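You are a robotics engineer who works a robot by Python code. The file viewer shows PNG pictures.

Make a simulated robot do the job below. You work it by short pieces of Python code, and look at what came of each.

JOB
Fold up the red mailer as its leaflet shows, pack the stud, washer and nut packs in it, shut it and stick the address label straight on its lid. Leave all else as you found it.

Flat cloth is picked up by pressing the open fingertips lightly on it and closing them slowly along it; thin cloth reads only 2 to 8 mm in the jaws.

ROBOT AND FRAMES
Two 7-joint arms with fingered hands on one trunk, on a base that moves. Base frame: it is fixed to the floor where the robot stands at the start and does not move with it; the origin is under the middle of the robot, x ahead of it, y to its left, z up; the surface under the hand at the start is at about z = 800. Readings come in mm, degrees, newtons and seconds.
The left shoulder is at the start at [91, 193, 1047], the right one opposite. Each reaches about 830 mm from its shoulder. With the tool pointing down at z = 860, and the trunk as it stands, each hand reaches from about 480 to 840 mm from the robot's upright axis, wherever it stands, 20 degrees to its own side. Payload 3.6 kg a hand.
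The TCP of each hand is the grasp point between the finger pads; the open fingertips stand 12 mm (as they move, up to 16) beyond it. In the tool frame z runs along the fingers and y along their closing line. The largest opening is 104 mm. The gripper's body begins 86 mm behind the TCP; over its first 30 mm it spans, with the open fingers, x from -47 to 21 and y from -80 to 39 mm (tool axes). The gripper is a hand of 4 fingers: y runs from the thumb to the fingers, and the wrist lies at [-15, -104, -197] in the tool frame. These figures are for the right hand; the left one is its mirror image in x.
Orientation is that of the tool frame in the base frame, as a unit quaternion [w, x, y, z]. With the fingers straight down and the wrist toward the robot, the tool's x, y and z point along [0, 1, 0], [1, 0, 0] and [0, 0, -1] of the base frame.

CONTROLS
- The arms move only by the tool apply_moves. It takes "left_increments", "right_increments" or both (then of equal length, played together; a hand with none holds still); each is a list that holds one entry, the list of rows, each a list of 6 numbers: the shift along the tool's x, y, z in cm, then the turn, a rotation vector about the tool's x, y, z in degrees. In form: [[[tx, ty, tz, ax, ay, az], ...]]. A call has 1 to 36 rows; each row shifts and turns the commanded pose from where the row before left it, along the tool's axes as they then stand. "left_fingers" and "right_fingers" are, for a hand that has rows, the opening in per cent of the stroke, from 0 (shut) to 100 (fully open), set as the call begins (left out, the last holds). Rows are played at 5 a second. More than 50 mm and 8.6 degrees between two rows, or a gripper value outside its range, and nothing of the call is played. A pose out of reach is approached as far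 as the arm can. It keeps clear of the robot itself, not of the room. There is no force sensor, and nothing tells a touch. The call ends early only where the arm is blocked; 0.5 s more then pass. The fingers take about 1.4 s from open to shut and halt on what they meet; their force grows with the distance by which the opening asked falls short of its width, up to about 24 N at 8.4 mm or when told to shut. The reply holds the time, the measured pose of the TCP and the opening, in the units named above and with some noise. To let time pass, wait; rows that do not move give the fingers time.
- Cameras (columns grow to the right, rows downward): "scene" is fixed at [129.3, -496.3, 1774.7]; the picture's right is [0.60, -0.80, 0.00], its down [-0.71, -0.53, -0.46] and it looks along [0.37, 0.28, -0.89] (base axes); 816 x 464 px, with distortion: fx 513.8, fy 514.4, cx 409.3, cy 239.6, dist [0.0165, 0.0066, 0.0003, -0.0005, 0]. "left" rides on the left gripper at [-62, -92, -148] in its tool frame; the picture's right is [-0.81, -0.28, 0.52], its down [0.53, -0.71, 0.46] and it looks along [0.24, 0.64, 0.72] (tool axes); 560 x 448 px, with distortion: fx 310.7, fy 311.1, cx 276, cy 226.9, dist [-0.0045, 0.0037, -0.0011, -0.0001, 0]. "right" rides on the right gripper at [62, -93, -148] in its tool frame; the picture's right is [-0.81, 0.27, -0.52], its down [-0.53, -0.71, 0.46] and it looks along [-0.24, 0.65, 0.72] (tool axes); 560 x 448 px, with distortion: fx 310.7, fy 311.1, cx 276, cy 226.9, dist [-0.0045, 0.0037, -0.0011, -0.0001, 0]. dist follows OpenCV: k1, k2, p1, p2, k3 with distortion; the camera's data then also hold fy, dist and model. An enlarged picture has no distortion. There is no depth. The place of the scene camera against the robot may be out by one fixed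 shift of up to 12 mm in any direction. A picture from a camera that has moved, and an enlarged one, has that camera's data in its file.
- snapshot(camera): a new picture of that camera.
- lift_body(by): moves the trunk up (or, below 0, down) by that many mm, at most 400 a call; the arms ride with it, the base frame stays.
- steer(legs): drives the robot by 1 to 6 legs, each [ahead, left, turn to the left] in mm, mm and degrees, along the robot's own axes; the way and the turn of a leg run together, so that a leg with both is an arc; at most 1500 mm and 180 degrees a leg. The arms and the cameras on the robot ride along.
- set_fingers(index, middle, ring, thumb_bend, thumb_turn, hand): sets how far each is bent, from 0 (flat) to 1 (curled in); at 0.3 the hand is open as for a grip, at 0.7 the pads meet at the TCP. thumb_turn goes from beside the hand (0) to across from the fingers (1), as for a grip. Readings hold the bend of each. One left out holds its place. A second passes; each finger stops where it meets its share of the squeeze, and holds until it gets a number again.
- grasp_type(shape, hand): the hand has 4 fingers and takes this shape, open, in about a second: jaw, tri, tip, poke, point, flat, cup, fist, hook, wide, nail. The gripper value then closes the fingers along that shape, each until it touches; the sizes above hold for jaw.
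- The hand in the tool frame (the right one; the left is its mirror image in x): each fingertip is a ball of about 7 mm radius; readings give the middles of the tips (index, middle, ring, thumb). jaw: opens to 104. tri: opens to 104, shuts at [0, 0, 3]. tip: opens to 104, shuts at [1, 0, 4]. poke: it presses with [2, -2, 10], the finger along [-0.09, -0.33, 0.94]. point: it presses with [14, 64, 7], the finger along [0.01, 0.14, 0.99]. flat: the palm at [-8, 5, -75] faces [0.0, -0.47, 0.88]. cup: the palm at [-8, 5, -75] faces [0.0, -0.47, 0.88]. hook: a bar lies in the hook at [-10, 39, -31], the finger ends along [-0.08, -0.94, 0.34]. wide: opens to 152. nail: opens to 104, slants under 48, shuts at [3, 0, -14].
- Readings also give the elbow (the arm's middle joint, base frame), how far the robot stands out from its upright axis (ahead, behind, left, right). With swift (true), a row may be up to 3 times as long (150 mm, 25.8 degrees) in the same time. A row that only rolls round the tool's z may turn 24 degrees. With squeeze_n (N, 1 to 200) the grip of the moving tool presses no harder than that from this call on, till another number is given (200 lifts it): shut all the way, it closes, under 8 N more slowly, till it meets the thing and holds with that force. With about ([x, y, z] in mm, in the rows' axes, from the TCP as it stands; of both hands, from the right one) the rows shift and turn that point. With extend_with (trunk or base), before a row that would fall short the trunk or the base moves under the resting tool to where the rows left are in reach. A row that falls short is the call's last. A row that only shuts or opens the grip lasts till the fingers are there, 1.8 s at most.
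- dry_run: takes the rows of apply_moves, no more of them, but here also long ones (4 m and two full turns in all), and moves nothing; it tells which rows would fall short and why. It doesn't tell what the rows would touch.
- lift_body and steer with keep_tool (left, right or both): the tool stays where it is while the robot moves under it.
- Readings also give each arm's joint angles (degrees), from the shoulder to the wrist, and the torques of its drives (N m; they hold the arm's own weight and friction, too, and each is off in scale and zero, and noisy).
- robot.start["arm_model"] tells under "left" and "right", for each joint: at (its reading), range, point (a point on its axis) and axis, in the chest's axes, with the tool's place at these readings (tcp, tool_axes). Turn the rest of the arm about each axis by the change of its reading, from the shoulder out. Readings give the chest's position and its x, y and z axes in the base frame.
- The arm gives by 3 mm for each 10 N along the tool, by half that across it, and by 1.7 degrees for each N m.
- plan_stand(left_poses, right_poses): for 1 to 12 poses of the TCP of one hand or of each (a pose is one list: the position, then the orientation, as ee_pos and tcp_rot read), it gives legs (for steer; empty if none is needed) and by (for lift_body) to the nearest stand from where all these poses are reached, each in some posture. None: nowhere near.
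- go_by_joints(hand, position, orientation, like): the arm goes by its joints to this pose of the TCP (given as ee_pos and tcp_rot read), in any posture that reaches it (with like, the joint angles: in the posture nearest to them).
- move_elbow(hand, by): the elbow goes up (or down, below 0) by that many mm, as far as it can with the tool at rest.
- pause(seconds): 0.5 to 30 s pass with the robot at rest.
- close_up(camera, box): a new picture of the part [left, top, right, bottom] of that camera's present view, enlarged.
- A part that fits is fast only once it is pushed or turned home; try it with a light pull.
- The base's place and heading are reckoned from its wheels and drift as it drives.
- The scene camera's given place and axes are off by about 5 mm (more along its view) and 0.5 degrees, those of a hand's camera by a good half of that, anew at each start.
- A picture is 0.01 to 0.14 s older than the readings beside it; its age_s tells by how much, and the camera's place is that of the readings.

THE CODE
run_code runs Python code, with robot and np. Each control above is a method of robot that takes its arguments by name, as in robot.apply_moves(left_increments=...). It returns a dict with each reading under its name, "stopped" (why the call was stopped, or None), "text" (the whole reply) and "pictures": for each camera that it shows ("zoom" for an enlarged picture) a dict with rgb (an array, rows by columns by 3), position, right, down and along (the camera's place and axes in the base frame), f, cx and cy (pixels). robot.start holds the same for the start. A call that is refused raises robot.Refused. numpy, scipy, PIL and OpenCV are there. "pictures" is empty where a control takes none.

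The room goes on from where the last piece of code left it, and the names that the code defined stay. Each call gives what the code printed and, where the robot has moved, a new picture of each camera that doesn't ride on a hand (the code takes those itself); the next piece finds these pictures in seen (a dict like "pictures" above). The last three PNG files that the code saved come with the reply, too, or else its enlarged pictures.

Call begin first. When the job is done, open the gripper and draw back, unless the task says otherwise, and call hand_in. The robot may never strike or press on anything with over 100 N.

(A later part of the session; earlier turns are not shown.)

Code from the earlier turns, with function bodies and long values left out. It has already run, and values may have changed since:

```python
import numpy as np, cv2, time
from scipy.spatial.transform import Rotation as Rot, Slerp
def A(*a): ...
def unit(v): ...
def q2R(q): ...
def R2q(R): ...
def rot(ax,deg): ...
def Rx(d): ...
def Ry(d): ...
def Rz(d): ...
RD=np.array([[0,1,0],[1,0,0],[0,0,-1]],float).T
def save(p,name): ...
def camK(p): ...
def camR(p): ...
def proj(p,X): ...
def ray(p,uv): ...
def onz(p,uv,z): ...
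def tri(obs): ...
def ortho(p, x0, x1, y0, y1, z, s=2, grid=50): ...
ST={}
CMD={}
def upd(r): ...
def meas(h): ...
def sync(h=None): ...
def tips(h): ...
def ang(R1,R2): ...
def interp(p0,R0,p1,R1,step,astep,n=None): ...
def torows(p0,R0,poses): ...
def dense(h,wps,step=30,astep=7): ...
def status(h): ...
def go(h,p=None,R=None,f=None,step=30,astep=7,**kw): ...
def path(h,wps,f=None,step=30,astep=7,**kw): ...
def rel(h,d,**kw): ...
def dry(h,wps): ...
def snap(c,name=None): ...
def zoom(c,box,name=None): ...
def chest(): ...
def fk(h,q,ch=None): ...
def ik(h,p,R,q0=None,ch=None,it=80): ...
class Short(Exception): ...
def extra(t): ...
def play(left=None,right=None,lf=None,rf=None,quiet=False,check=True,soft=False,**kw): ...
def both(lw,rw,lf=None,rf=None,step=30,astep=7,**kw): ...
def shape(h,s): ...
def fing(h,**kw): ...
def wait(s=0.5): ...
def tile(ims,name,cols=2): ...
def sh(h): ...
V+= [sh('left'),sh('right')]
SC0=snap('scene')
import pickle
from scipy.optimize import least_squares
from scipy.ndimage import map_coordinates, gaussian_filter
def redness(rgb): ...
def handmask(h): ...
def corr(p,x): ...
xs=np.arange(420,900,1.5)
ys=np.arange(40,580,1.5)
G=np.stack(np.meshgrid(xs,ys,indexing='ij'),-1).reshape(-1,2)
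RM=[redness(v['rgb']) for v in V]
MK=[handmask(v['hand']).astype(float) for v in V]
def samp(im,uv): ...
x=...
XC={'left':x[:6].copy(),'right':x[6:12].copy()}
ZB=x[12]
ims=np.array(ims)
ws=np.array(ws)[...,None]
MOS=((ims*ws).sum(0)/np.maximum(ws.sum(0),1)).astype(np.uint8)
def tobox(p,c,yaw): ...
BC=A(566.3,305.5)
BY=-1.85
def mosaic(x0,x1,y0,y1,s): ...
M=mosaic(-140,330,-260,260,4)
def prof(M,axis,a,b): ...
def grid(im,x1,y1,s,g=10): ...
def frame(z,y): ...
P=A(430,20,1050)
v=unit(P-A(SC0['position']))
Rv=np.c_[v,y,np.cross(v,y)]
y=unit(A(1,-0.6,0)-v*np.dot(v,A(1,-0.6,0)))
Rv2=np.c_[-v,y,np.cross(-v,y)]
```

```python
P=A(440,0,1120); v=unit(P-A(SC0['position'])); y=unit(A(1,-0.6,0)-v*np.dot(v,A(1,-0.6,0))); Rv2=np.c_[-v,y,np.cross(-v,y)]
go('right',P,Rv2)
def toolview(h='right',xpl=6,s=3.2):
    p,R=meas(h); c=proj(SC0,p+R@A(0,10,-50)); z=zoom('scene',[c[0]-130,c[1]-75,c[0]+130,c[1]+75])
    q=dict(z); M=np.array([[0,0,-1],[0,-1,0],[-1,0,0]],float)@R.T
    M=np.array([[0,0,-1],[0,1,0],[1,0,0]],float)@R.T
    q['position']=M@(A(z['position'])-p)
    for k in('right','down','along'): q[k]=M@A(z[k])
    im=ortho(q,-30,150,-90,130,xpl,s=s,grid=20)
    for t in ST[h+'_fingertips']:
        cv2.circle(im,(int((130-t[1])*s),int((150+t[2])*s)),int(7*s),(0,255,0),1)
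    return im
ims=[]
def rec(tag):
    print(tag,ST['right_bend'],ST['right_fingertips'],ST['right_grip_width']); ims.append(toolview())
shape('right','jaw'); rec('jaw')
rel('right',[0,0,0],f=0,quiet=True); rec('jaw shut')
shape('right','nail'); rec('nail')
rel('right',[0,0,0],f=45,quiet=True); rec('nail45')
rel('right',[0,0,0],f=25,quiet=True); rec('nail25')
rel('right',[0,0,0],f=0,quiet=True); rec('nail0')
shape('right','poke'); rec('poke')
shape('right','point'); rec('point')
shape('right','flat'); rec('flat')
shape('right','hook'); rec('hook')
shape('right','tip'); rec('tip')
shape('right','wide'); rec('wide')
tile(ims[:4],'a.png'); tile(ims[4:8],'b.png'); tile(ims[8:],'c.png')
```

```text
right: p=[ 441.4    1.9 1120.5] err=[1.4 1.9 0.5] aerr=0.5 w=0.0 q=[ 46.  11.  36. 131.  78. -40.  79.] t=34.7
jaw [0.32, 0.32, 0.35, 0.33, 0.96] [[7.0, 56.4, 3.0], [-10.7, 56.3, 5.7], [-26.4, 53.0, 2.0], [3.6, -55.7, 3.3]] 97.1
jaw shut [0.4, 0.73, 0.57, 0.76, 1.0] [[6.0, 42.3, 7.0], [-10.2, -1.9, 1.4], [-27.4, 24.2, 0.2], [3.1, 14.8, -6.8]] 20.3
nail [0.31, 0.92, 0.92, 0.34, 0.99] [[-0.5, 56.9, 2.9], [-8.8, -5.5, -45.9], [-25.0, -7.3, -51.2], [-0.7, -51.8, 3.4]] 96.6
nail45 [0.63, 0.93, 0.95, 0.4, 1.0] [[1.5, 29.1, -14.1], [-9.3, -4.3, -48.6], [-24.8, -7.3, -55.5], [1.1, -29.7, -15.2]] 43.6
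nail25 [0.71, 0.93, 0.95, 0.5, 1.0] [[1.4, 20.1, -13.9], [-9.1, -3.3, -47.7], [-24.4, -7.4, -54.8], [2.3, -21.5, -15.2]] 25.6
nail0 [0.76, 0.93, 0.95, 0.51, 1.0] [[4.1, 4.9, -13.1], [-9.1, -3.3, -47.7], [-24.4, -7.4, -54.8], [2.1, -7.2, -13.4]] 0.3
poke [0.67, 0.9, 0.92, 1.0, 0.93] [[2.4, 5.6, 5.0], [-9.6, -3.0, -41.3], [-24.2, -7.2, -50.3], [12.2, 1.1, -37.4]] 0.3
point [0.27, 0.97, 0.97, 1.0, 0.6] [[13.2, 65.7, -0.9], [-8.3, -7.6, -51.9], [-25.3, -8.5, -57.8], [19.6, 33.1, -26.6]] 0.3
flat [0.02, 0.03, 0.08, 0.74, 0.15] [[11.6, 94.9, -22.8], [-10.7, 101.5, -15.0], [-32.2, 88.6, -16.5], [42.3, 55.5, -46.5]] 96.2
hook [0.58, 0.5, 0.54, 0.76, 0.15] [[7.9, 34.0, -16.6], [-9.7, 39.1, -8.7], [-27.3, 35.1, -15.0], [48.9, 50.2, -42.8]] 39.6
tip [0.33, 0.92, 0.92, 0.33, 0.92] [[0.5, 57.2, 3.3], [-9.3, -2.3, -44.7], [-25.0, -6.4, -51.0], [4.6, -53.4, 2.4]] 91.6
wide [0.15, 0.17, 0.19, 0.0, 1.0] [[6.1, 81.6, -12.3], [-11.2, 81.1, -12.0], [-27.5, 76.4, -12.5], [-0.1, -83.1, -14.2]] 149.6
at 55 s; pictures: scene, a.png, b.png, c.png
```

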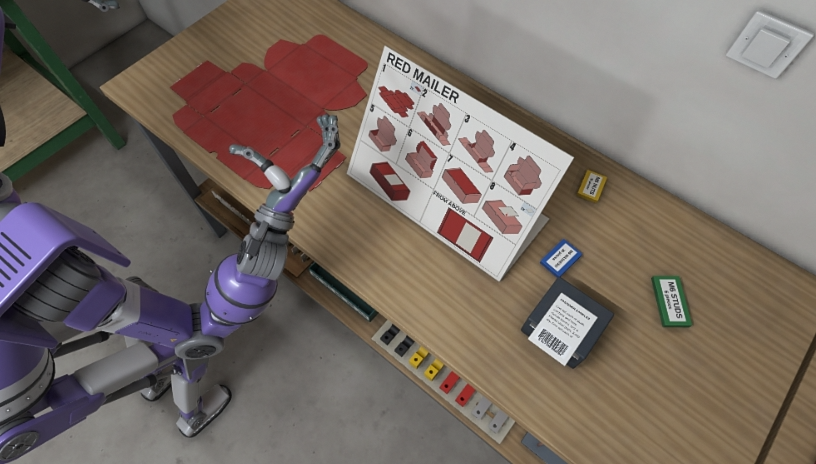

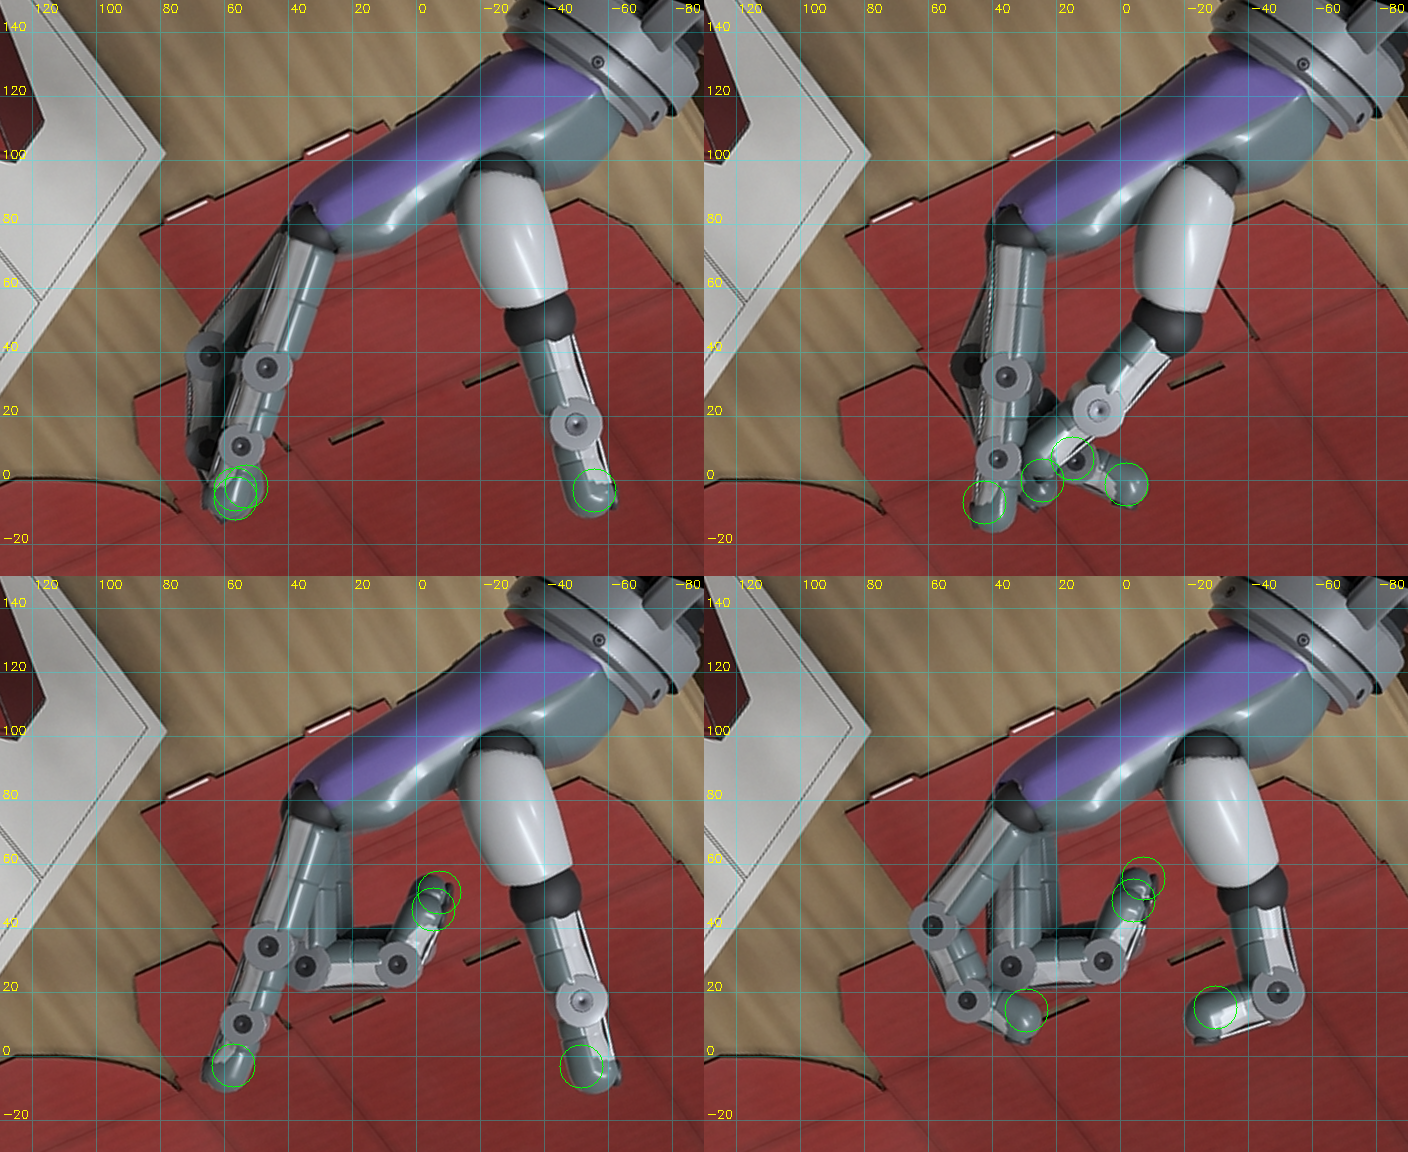

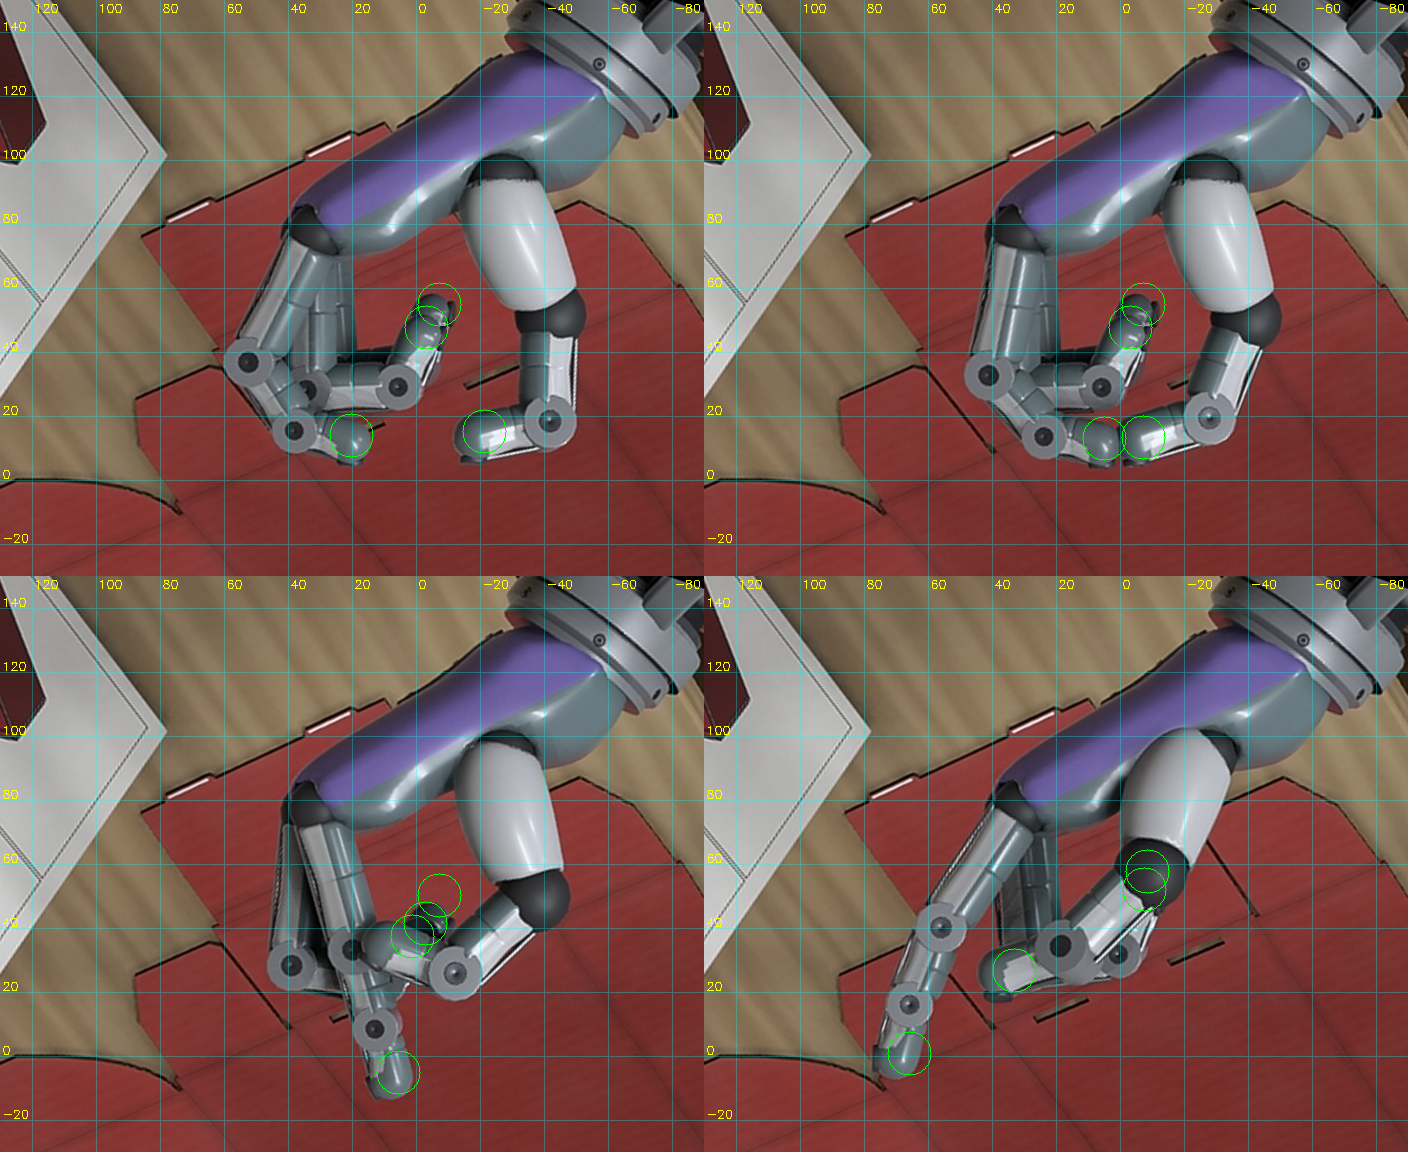

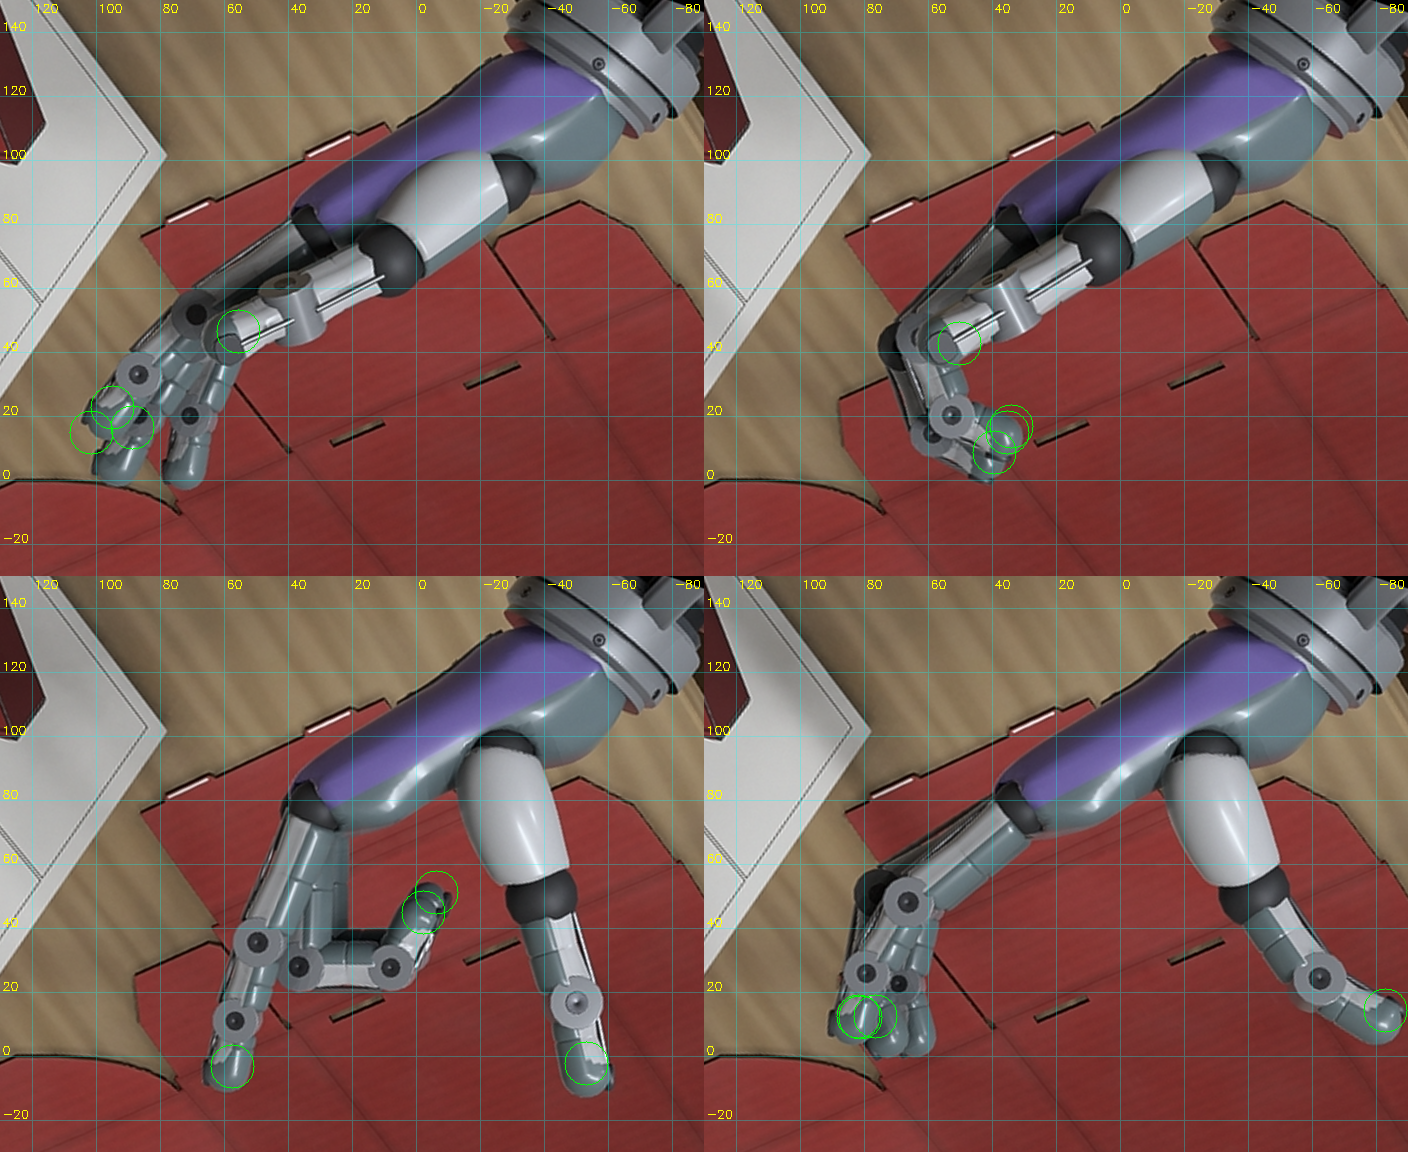

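```python
ims=[]
shape('right','jaw'); wait(1); rec('jaw')
for f in (60,30,0):
    rel('right',[0,0,0],f=f,quiet=True); wait(0.5); rec('jaw%d'%f)
shape('right','nail'); wait(1); rel('right',[0,0,0],f=40,quiet=True); wait(0.5); rec('nail40')
fing('right',index=0.0); wait(1); rec('nail40 idx0')
shape('right','poke'); wait(1); rec('poke')
for b in (0.5,0.4,0.3,0.15,0.0):
    fing('right',index=b); wait(0.5); rec('idx%.2f'%b)
tile(ims[:4],'a.png'); tile(ims[4:8],'b.png'); tile(ims[8:],'c.png')
```

```text
jaw [0.3, 0.3, 0.3, 0.34, 0.97] [[6.0, 57.7, 2.6], [-10.6, 59.2, 2.7], [-26.8, 59.2, -0.1], [0.8, -57.8, 1.7]] 98.5
jaw60 [0.46, 0.46, 0.46, 0.46, 1.0] [[5.6, 37.1, 4.0], [-9.9, 38.8, 4.2], [-27.6, 38.7, -0.4], [0.5, -39.3, 1.9]] 62.5
jaw30 [0.58, 0.58, 0.58, 0.58, 1.0] [[5.9, 22.2, 4.2], [-11.1, 21.9, 3.7], [-27.3, 24.4, -0.2], [0.0, -22.6, 3.1]] 30.7
jaw0 [0.7, 0.71, 0.71, 0.72, 1.0] [[5.6, 3.8, 4.2], [-11.2, 2.5, 2.7], [-27.2, 4.4, -0.2], [-0.8, -0.9, 2.1]] 0.1
nail40 [0.63, 0.93, 0.95, 0.42, 1.0] [[1.6, 27.7, -14.7], [-8.4, -3.4, -46.8], [-25.2, -6.7, -54.9], [0.9, -29.0, -14.5]] 41.5
nail40 idx0 [0.17, 0.93, 0.95, 0.42, 1.0] [[9.7, 79.1, -13.9], [-8.4, -3.4, -46.8], [-25.2, -6.7, -54.9], [0.9, -29.0, -14.5]] 93.4
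poke [0.71, 0.93, 0.95, 1.0, 1.0] [[3.8, -1.3, 3.1], [-7.9, -4.6, -46.6], [-25.0, -7.5, -54.3], [6.3, -3.3, -41.3]] 0.0
idx0.50 [0.58, 0.93, 0.95, 1.0, 1.0] [[4.6, 15.1, 6.6], [-7.9, -4.6, -46.6], [-25.0, -7.5, -54.3], [6.3, -3.3, -41.3]] 36.9
idx0.40 [0.44, 0.93, 0.95, 1.0, 1.0] [[5.1, 34.9, 7.7], [-7.9, -4.6, -46.6], [-25.0, -7.5, -54.3], [6.3, -3.3, -41.3]] 46.8
idx0.30 [0.3, 0.93, 0.95, 1.0, 1.0] [[5.1, 58.7, 2.9], [-7.9, -4.6, -46.6], [-25.0, -7.5, -54.3], [6.3, -3.3, -41.3]] 60.7
idx0.15 [0.17, 0.93, 0.95, 1.0, 1.0] [[8.4, 76.1, -6.1], [-7.9, -4.6, -46.6], [-25.0, -7.5, -54.3], [6.3, -3.3, -41.3]] 71.4
idx0.00 [0.05, 0.93, 0.95, 1.0, 1.0] [[10.7, 90.6, -17.1], [-7.9, -4.6, -46.6], [-25.0, -7.5, -54.3], [6.3, -3.3, -41.3]] 81.9
at 81 s; pictures: scene, a.png, b.png, c.png
```

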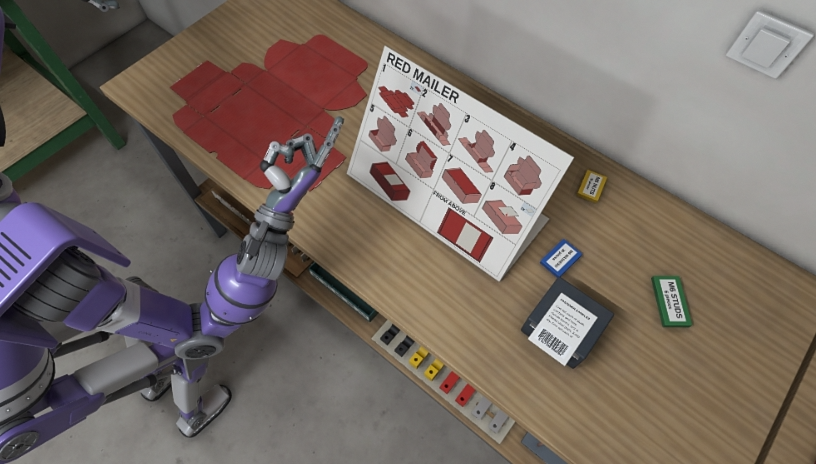

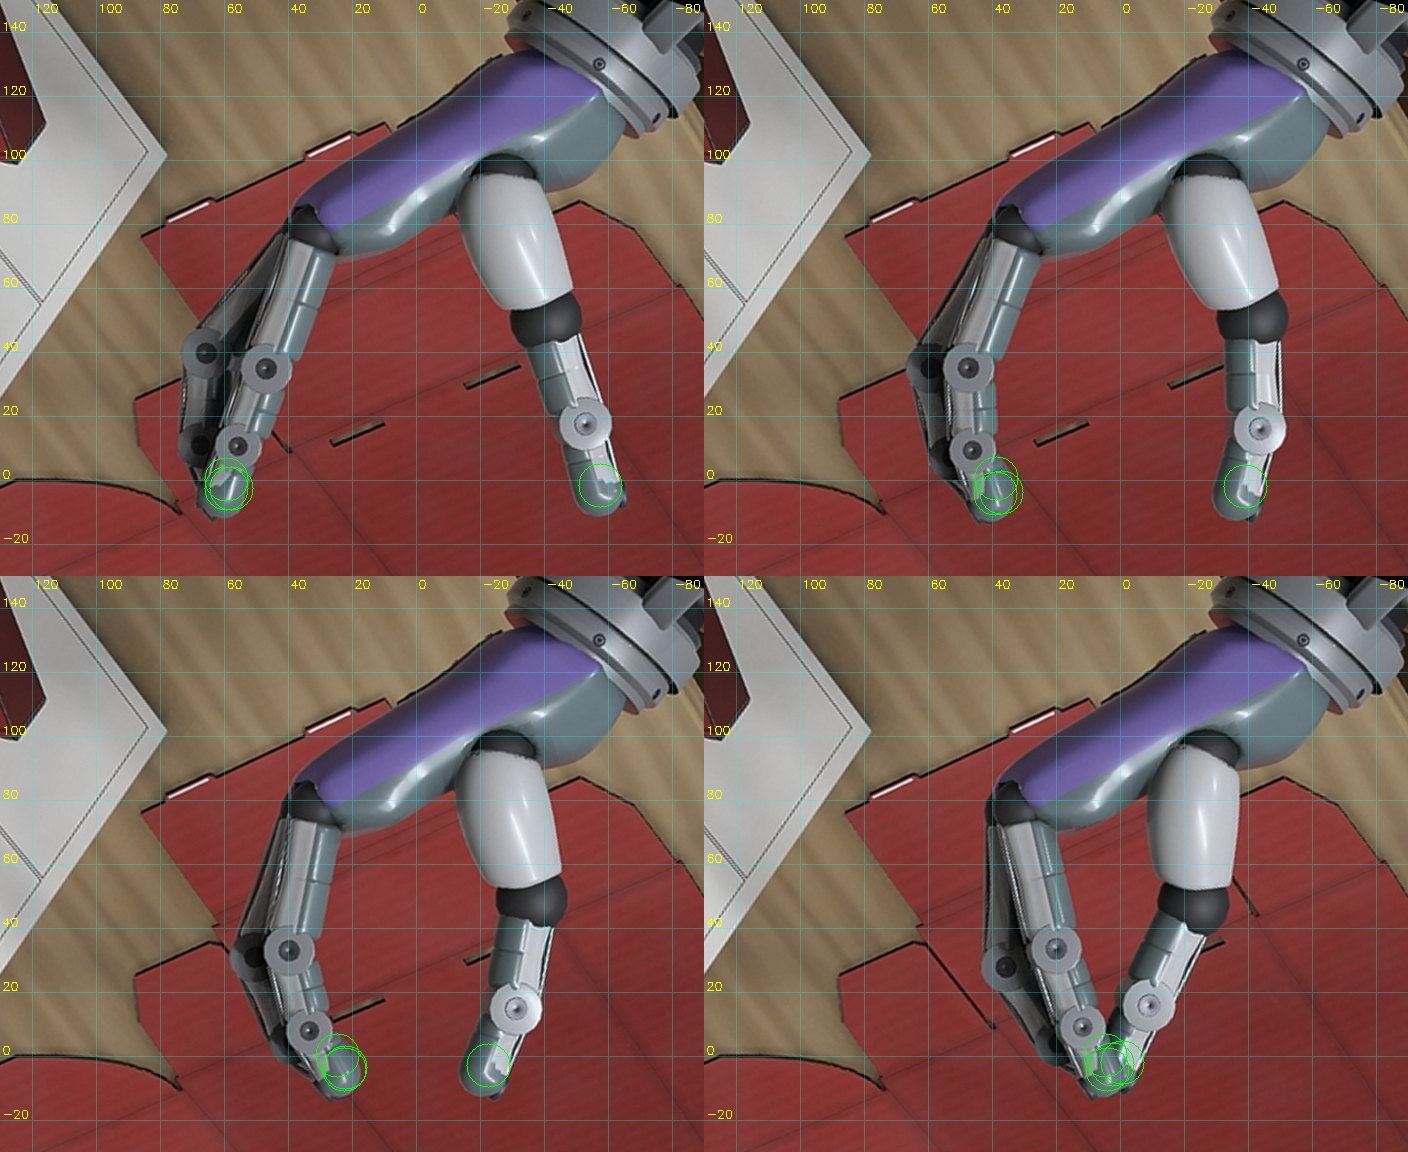

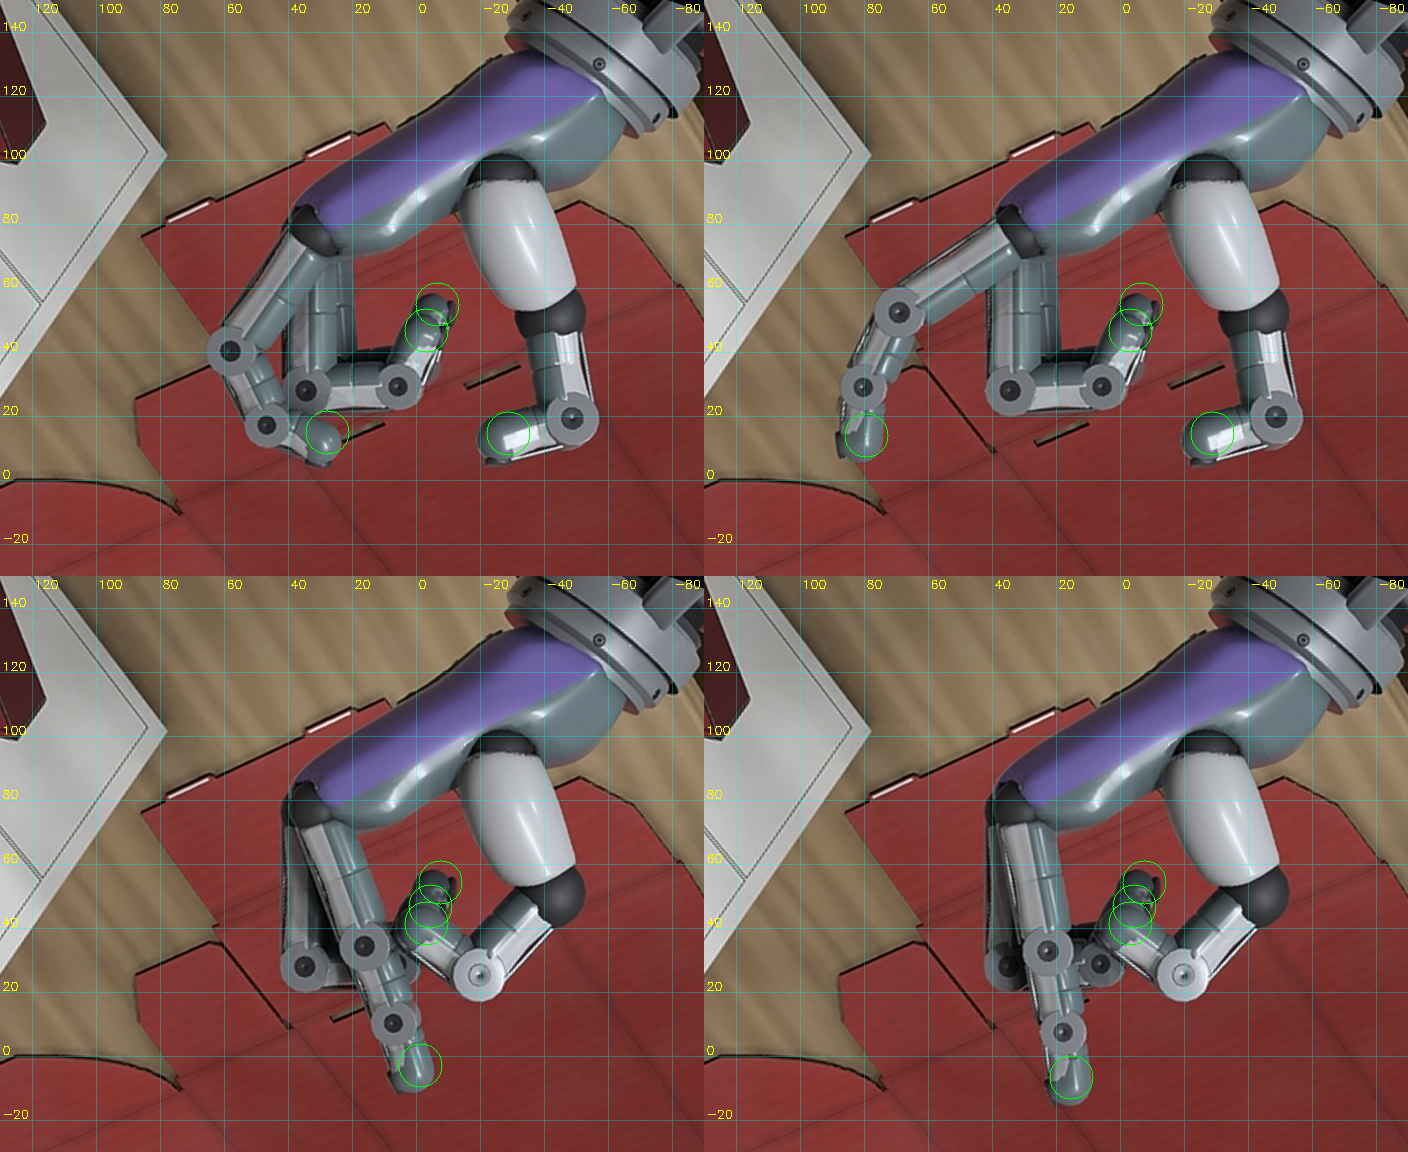

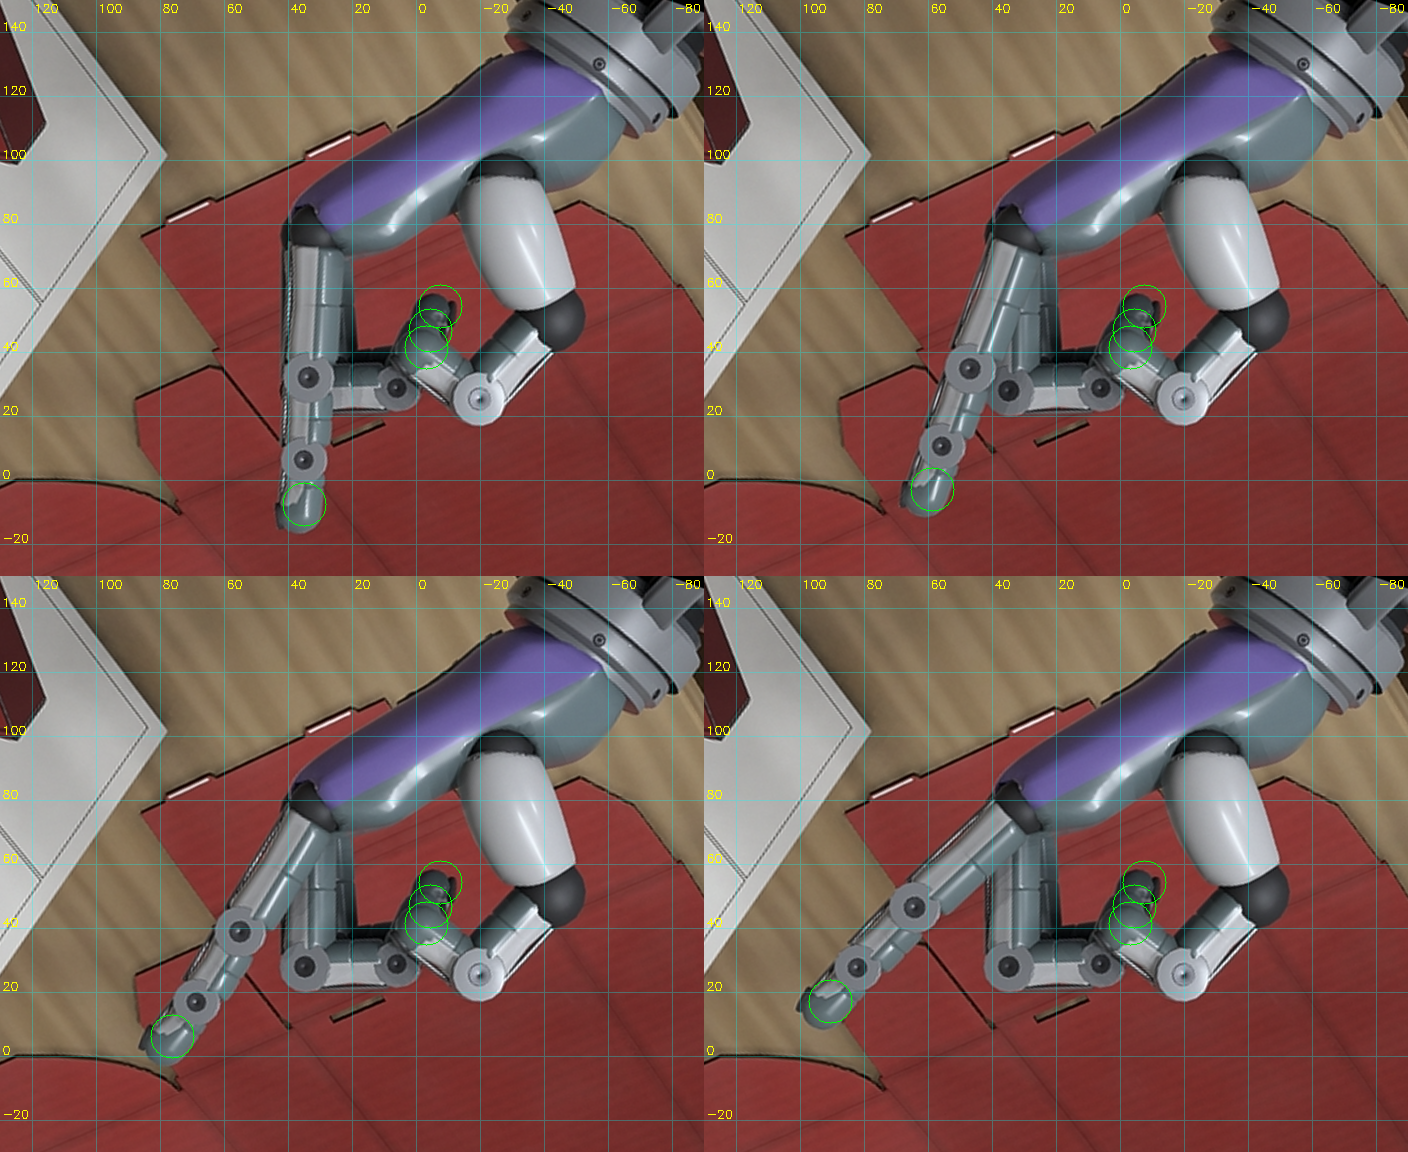

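```python
lib4 = r'''
def frame(z,y):
    z=unit(z); y=unit(A(y)-z*np.dot(y,z)); return np.c_[np.cross(y,z),y,z]
def mir(P): return [(x,-y) for x,y in P]
def mirx(P): return [(-x,y) for x,y in P]
HX,HY,WH=66.6,108.3,64.7
PAN={}
def addp(n,par,poly,h0,out): PAN[n]=dict(par=par,poly=A(poly),h0=None if h0 is None else A(h0[0],h0[1],0),out=None if out is None else A(out[0],out[1],0))
addp('B',None,[(-HX,-HY),(HX,-HY),(HX,HY),(-HX,HY)],None,None)
addp('F','B',[(-HX,-105.3),(-HX,105.3),(-131,105.3),(-131,10.5),(-124,7.5),(-120.5,0),(-124,-7.5),(-131,-10.5),(-131,-105.3)],(-HX,0),(-1,0))
addp('K','B',[(HX,-105.3),(131.6,-105.3),(131.6,105.3),(HX,105.3)],(HX,0),(1,0))
ear=[(69.7,105.3),(69.7,163),(73.5,167.5),(114,167.5),(127,143),(129.5,105.3)]
for s,n in((1,'l'),(-1,'r')):
    m=(lambda P:P) if s>0 else mir
    addp('eF'+n,'F',m(mirx(ear)),(0,s*105.3),(0,s))
    addp('eK'+n,'K',m(ear),(0,s*105.3),(0,s))
    addp('S'+n,'B',m([(-67.7,HY),(67.7,HY),(67.7,173.3),(-67.7,173.3)]),(0,s*HY),(0,s))
    addp('P'+n,'S'+n,m([(-63.7,173.3),(63.7,173.3),(63.5,180.5),(-63.5,180.5)]),(0,s*173.3),(0,s))
    addp('I'+n,'P'+n,m([(-63.5,180.5),(63.5,180.5),(60.7,243.7),(47,243.7),(45.5,247),(24.5,247),(23,243.7),(-23,243.7),(-24.5,247),(-45.5,247),(-47,243.7),(-60.7,243.7)]),(0,s*180.5),(0,s))
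addp('L','K',[(131.6,-97.5),(262.3,-97.5),(262.3,97.5),(131.6,97.5)],(131.6,0),(1,0))
for s,n in((1,'l'),(-1,'r')):
    m=(lambda P:P) if s>0 else mir
    addp('D'+n,'L',m([(135,97.5),(138,110),(146,123),(158,135),(173,145),(190,153.3),(236,153.3),(255.5,97.5)]),(0,s*97.5),(0,s))
addp('T','L',[(262.3,-93),(301,-93),(311,-90),(318,-83),(321,-73),(321,73),(318,83),(311,90),(301,93),(262.3,93)],(262.3,0),(1,0))
BOX=dict(x=566.7,y=305.8,z=802.8,yaw=-1.85,rx=0.,ry=0.); BOX.update({k:0. for k in PAN if k!='B'})
def boxT(S=None):
    S=S or BOX; return A(S['x'],S['y'],S['z']),Rz(S['yaw'])@Ry(S['ry'])@Rx(S['rx'])
def panT(S=None):
    S=S or BOX; T={'B':boxT(S)}
    for n,p in PAN.items():
        if p['par'] is None: continue
        t,R=T[p['par']]; Rh=rot(np.cross(p['out'],[0,0,1]),S[n])
        T[n]=(t+R@(p['h0']-Rh@p['h0']),R@Rh)
    return T
def ppt(n,x,y,z=0,S=None):
    t,R=panT(S)[n]; return t+R@A(x,y,z)
def polys(S=None):
    T=panT(S); return {n:T[n][0]+np.c_[p['poly'],np.zeros(len(p['poly']))]@T[n][1].T for n,p in PAN.items()}
def B2W(*v):
    return A(BOX['x'],BOX['y'],BOX['z'])+Rz(BOX['yaw'])@A(*v)
def W2B(p): return (A(p)-A(BOX['x'],BOX['y'],BOX['z']))@Rz(BOX['yaw'])
def ori(yaw=0,pitch=0,roll=0): return Rz(BOX['yaw']+yaw)@Ry(pitch)@Rx(roll)@RD
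def tipv(h,i): return A(ST[h+'_fingertips'][i])
def at(bp,R,tp):
    return (B2W(bp)-R@A(tp),R)
def corr(p,x):
    q=dict(p); C=camR(p)
    q['position']=A(p['position'])+C.T@x[:3]
    C2=Rot.from_rotvec(np.radians(x[3:6])).as_matrix()@C
    q['right'],q['down'],q['along']=C2
    return q
def cam(c,box=None):
    p=snap(c) if box is None else zoom(c,box)
    q=corr(p,XC[c]); q['cam']=c; return q
def over(p,S=None,sc=1,only=None,gain=1.25,tipsof=()):
    im=np.clip(p['rgb'].astype(float)*gain,0,255).astype(np.uint8)
    if sc!=1: im=cv2.resize(im,None,fx=sc,fy=sc,interpolation=cv2.INTER_CUBIC)
    im=np.ascontiguousarray(im); ov=im.copy()
    for n,P in polys(S).items():
        if only and n not in only: continue
        uv=(proj(p,P)+0.5)*sc-0.5
        if np.isnan(uv).any() or np.abs(uv).max()>5000: continue
        cv2.polylines(ov,[np.round(uv*16).astype(np.int32)],True,(0,255,255),1,cv2.LINE_AA,4)
    for h in tipsof:
        for t in tips(h):
            uv=(proj(p,t)+0.5)*sc-0.5
            if not np.isnan(uv).any(): cv2.circle(ov,(int(uv[0]),int(uv[1])),int(7*sc*p['f']/np.linalg.norm(t-p['position'])),(0,255,0),1)
    return cv2.addWeighted(ov,0.55,im,0.45,0)
def sbox(w=230,c=None):
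    uv=proj(SC0,B2W(20,0,30) if c is None else c); h=w*464/816
    l=min(max(uv[0]-w/2,0),816-w); t=min(max(uv[1]-h/2,0),464-h)
    return [l,t,l+w,t+h]
PIC={}
def look(ov=True,w=230,c=None,sc=1.5):
    PIC['s']=cam('scene',sbox(w,c)); PIC['l']=cam('left'); PIC['r']=cam('right')
    show(ov,sc)
def show(ov=True,sc=1.5):
    o=None if ov else ['none']
    save(over(PIC['s'],only=o,sc=1.25),'a.png'); tile([over(PIC['l'],sc=sc,only=o),over(PIC['r'],sc=sc,only=o)],'b.png')
def tipB(h): return np.array([W2B(t) for t in tips(h)])
'''
open('lib4.py','w').write(lib4); exec(lib4)
XC['scene']=np.zeros(6)
go('right',[400,-20,1040],Rz(15)@Ry(5)@RD)
shape('left','poke'); wait(1); fing('left',index=0.42); wait(0.5); print(ST['left_fingertips'],ST['left_bend'])
look()
```

```text
right: p=[ 402.8  -19.3 1040.6] err=[2.8 0.7 0.6] aerr=0.5 w=85.6 q=[ 42. 113.  16. 113. 114. -70.  14.] t=85.8
[[-4.4, 14.4, 7.3], [9.0, -4.2, -46.5], [24.4, -6.5, -56.1], [-6.4, -2.7, -40.5]] [0.59, 0.93, 0.95, 1.0, 1.0]
at 90 s; pictures: scene, a.png, b.png
```

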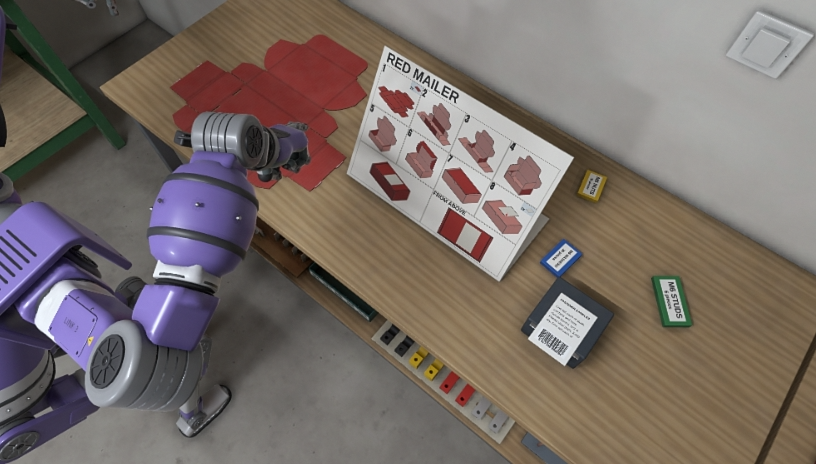

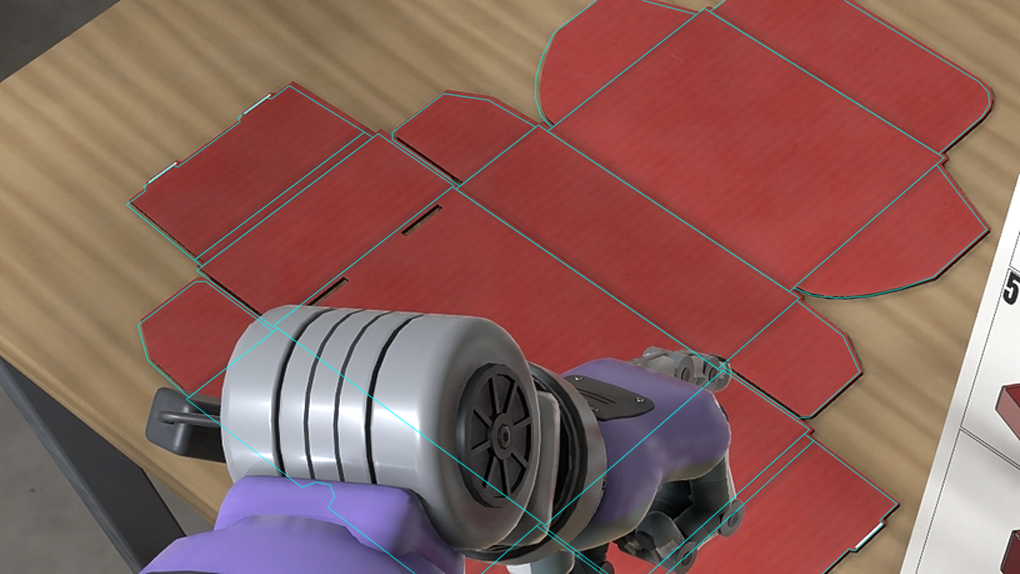

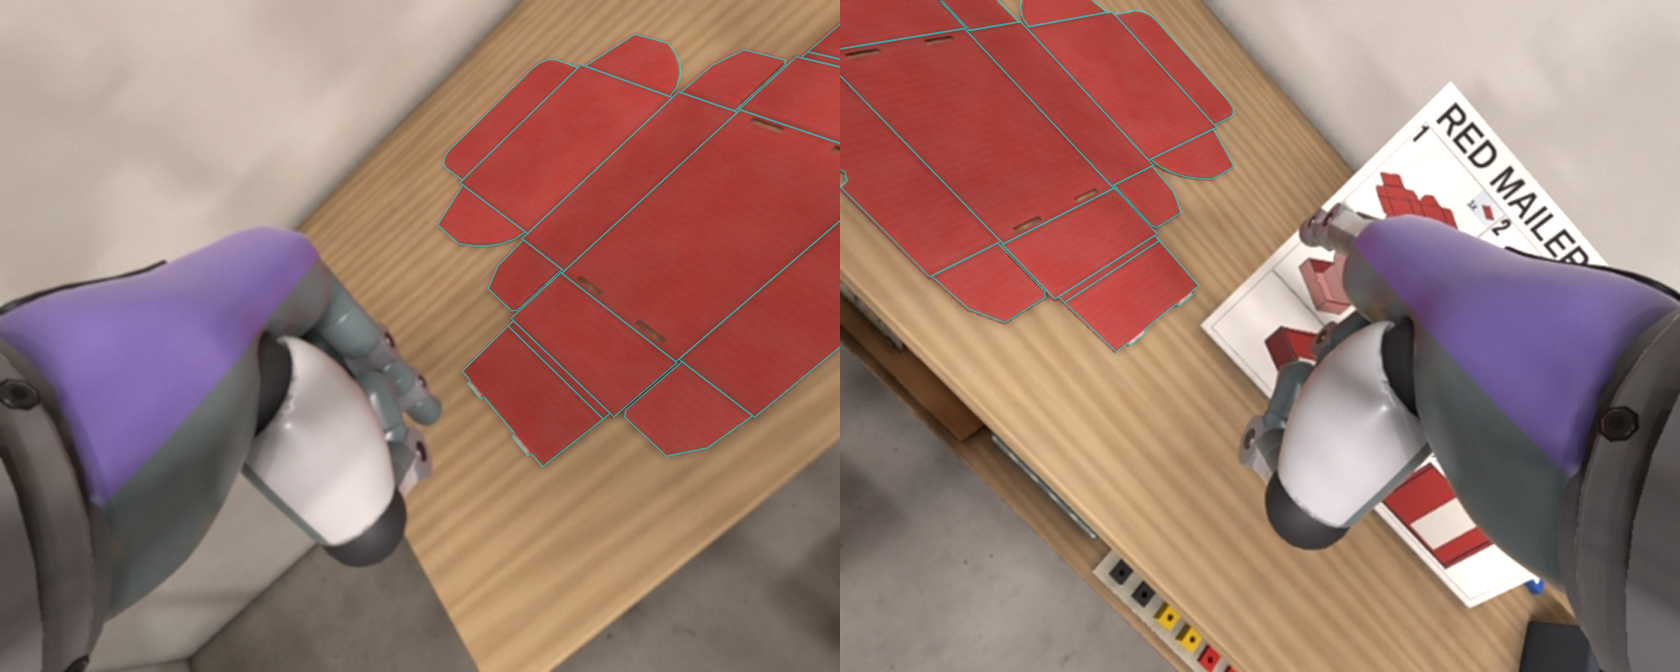

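```python
print(ST['right_elbow'],ST['left_elbow'])
r=upd(robot.move_elbow(hand='right',by=200)); print(extra(r['text']),ST['right_elbow'],ST['right_joint angles'])
fing('left',index=0.42); wait(0.5); print(ST['left_fingertips'],ST['left_bend'])
fing('left',index=0.3); wait(0.5); print(ST['left_fingertips'],ST['left_bend'])
fing('left',index=0.45); wait(0.5); print(ST['left_fingertips'],ST['left_bend'])
status('right')
```

```text
[63.8, -165.6, 1178.4] [209.6, 766.7, 1102.5]
['right hand out of reach, approached as far as the arm can: row 1'] [39.6, -60.4, 1305.7] [44.2, 146.2, -11.2, 113.3, 151.8, -42.5, -15.0]
[[-6.7, 49.1, 5.9], [9.0, -4.2, -46.5], [24.4, -6.5, -56.1], [-6.4, -2.7, -40.5]] [0.35, 0.93, 0.95, 1.0, 1.0]
[[-5.8, 55.2, 3.6], [9.0, -4.2, -46.5], [24.4, -6.5, -56.1], [-6.4, -2.7, -40.5]] [0.32, 0.93, 0.95, 1.0, 1.0]
[[-5.6, 40.8, 3.5], [9.0, -4.2, -46.5], [24.4, -6.5, -56.1], [-6.4, -2.7, -40.5]] [0.43, 0.93, 0.95, 1.0, 1.0]
right: p=[ 401.8  -17.7 1039.6] err=[ 1.8  2.3 -0.4] aerr=0.4 w=85.6 q=[ 44. 146. -11. 113. 152. -43. -15.] t=96.6
at 97 s; pictures: scene
```

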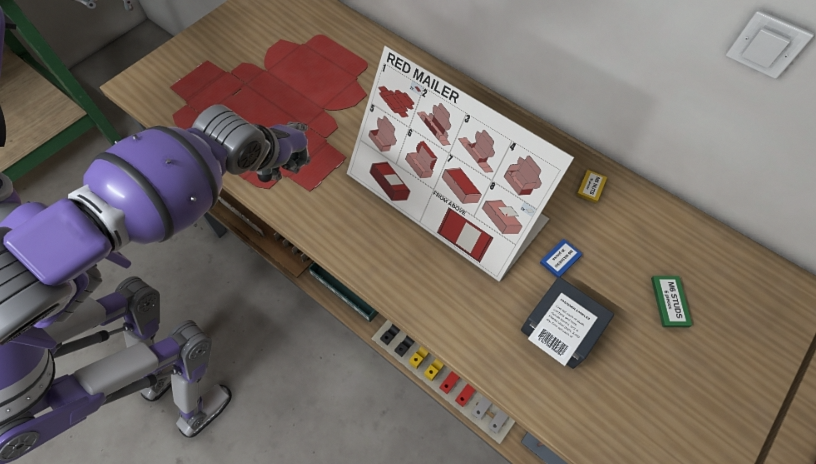

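```python
r=upd(robot.move_elbow(hand='right',by=-230)); print(extra(r['text']),ST['right_elbow'],ST['right_joint angles'])
sync('right')
```

```text
['right hand out of reach, approached as far as the arm can: row 1'] [108.5, -186.3, 1098.8] [-7.2, 99.2, 77.7, 113.1, 100.6, -88.6, 19.7]
at 99 s; pictures: scene
```

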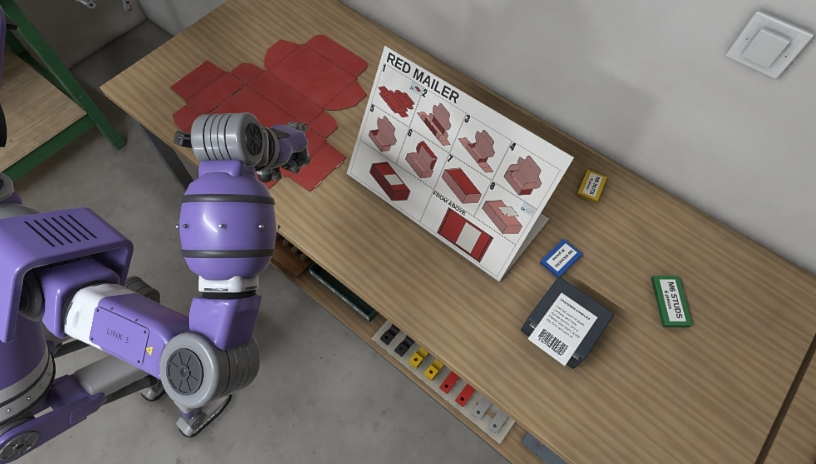

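```python
q0=A(ST['right_joint angles']); q1=A(121,78,-45,114,95,-98,21)
P=np.array([fk('right',q0+(q1-q0)*t)[0] for t in np.linspace(0,1,11)]); print(P)
def goj(h,p,R,like=None):
    kw={} if like is None else dict(like=[float(x) for x in like])
    r=upd(robot.go_by_joints(hand=h,position=[float(x) for x in p],orientation=R2q(R),**kw)); print(extra(r['text']),r['stopped']); CMD[h]=(A(p),R); status(h); sync(h)
if P[:,0].max()<500 and P[:,2].min()>950: goj('right',[400,-20,1040],Rz(15)@Ry(5)@RD,q1)
```

```text
[[ 400.75  -19.19 1039.88]
 [ 392.27  -38.43 1040.81]
 [ 384.65  -53.39 1038.95]
 [ 379.01  -63.18 1034.91]
 [ 376.12  -67.39 1029.76]
 [ 376.22  -66.19 1024.8 ]
 [ 379.01  -60.22 1021.27]
 [ 383.73  -50.56 1020.14]
 [ 389.4   -38.65 1021.98]
 [ 395.01  -26.14 1026.93]
 [ 399.71  -14.75 1034.83]]
[] None
right: p=[ 400.8  -20.1 1040. ] err=[ 0.8 -0.1  0. ] aerr=0.3 w=85.7 q=[-53. 101. 130. 113.  96. -98.  21.] t=103.8
at 104 s; pictures: scene
```

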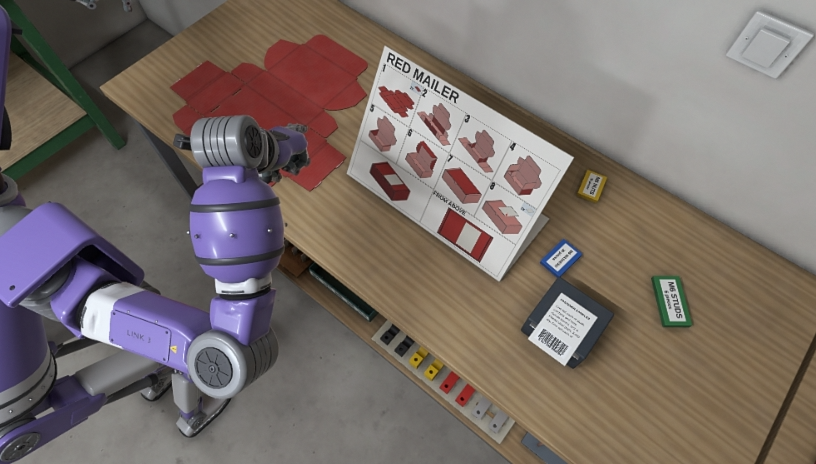

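```python
q0=A(ST['right_joint angles']); q1=A(100,60,-20,120,80,-110,45)
P=np.array([fk('right',q0+(q1-q0)*t)[0] for t in np.linspace(0,1,11)]); print(P)
p,R,_,_=fk('right',q1); print(R)
if P[:,0].max()<500 and P[:,2].min()>920: goj('right',p,R,q1)
```

```text
[[ 399.77  -21.21 1040.96]
 [ 386.75  -51.04 1046.52]
 [ 371.8   -78.83 1045.35]
 [ 358.4   -99.99 1036.77]
 [ 350.39 -110.94 1022.2 ]
 [ 350.61 -109.5  1005.2 ]
 [ 359.64  -95.18  990.46]
 [ 375.51  -69.19  982.38]
 [ 394.36  -34.28  983.55]
 [ 411.88    5.6   994.12]
 [ 424.84   45.78 1012.08]]
[[-0.03  1.   -0.08]
 [ 0.99  0.04  0.13]
 [ 0.13 -0.07 -0.99]]
[] None
right: p=[ 425.1   46.  1011.9] err=[ 0.26  0.22 -0.18] aerr=0.3 w=85.7 q=[-14. 105.  83. 118.  97. -84.  46.] t=108.9
at 109 s; pictures: scene
```

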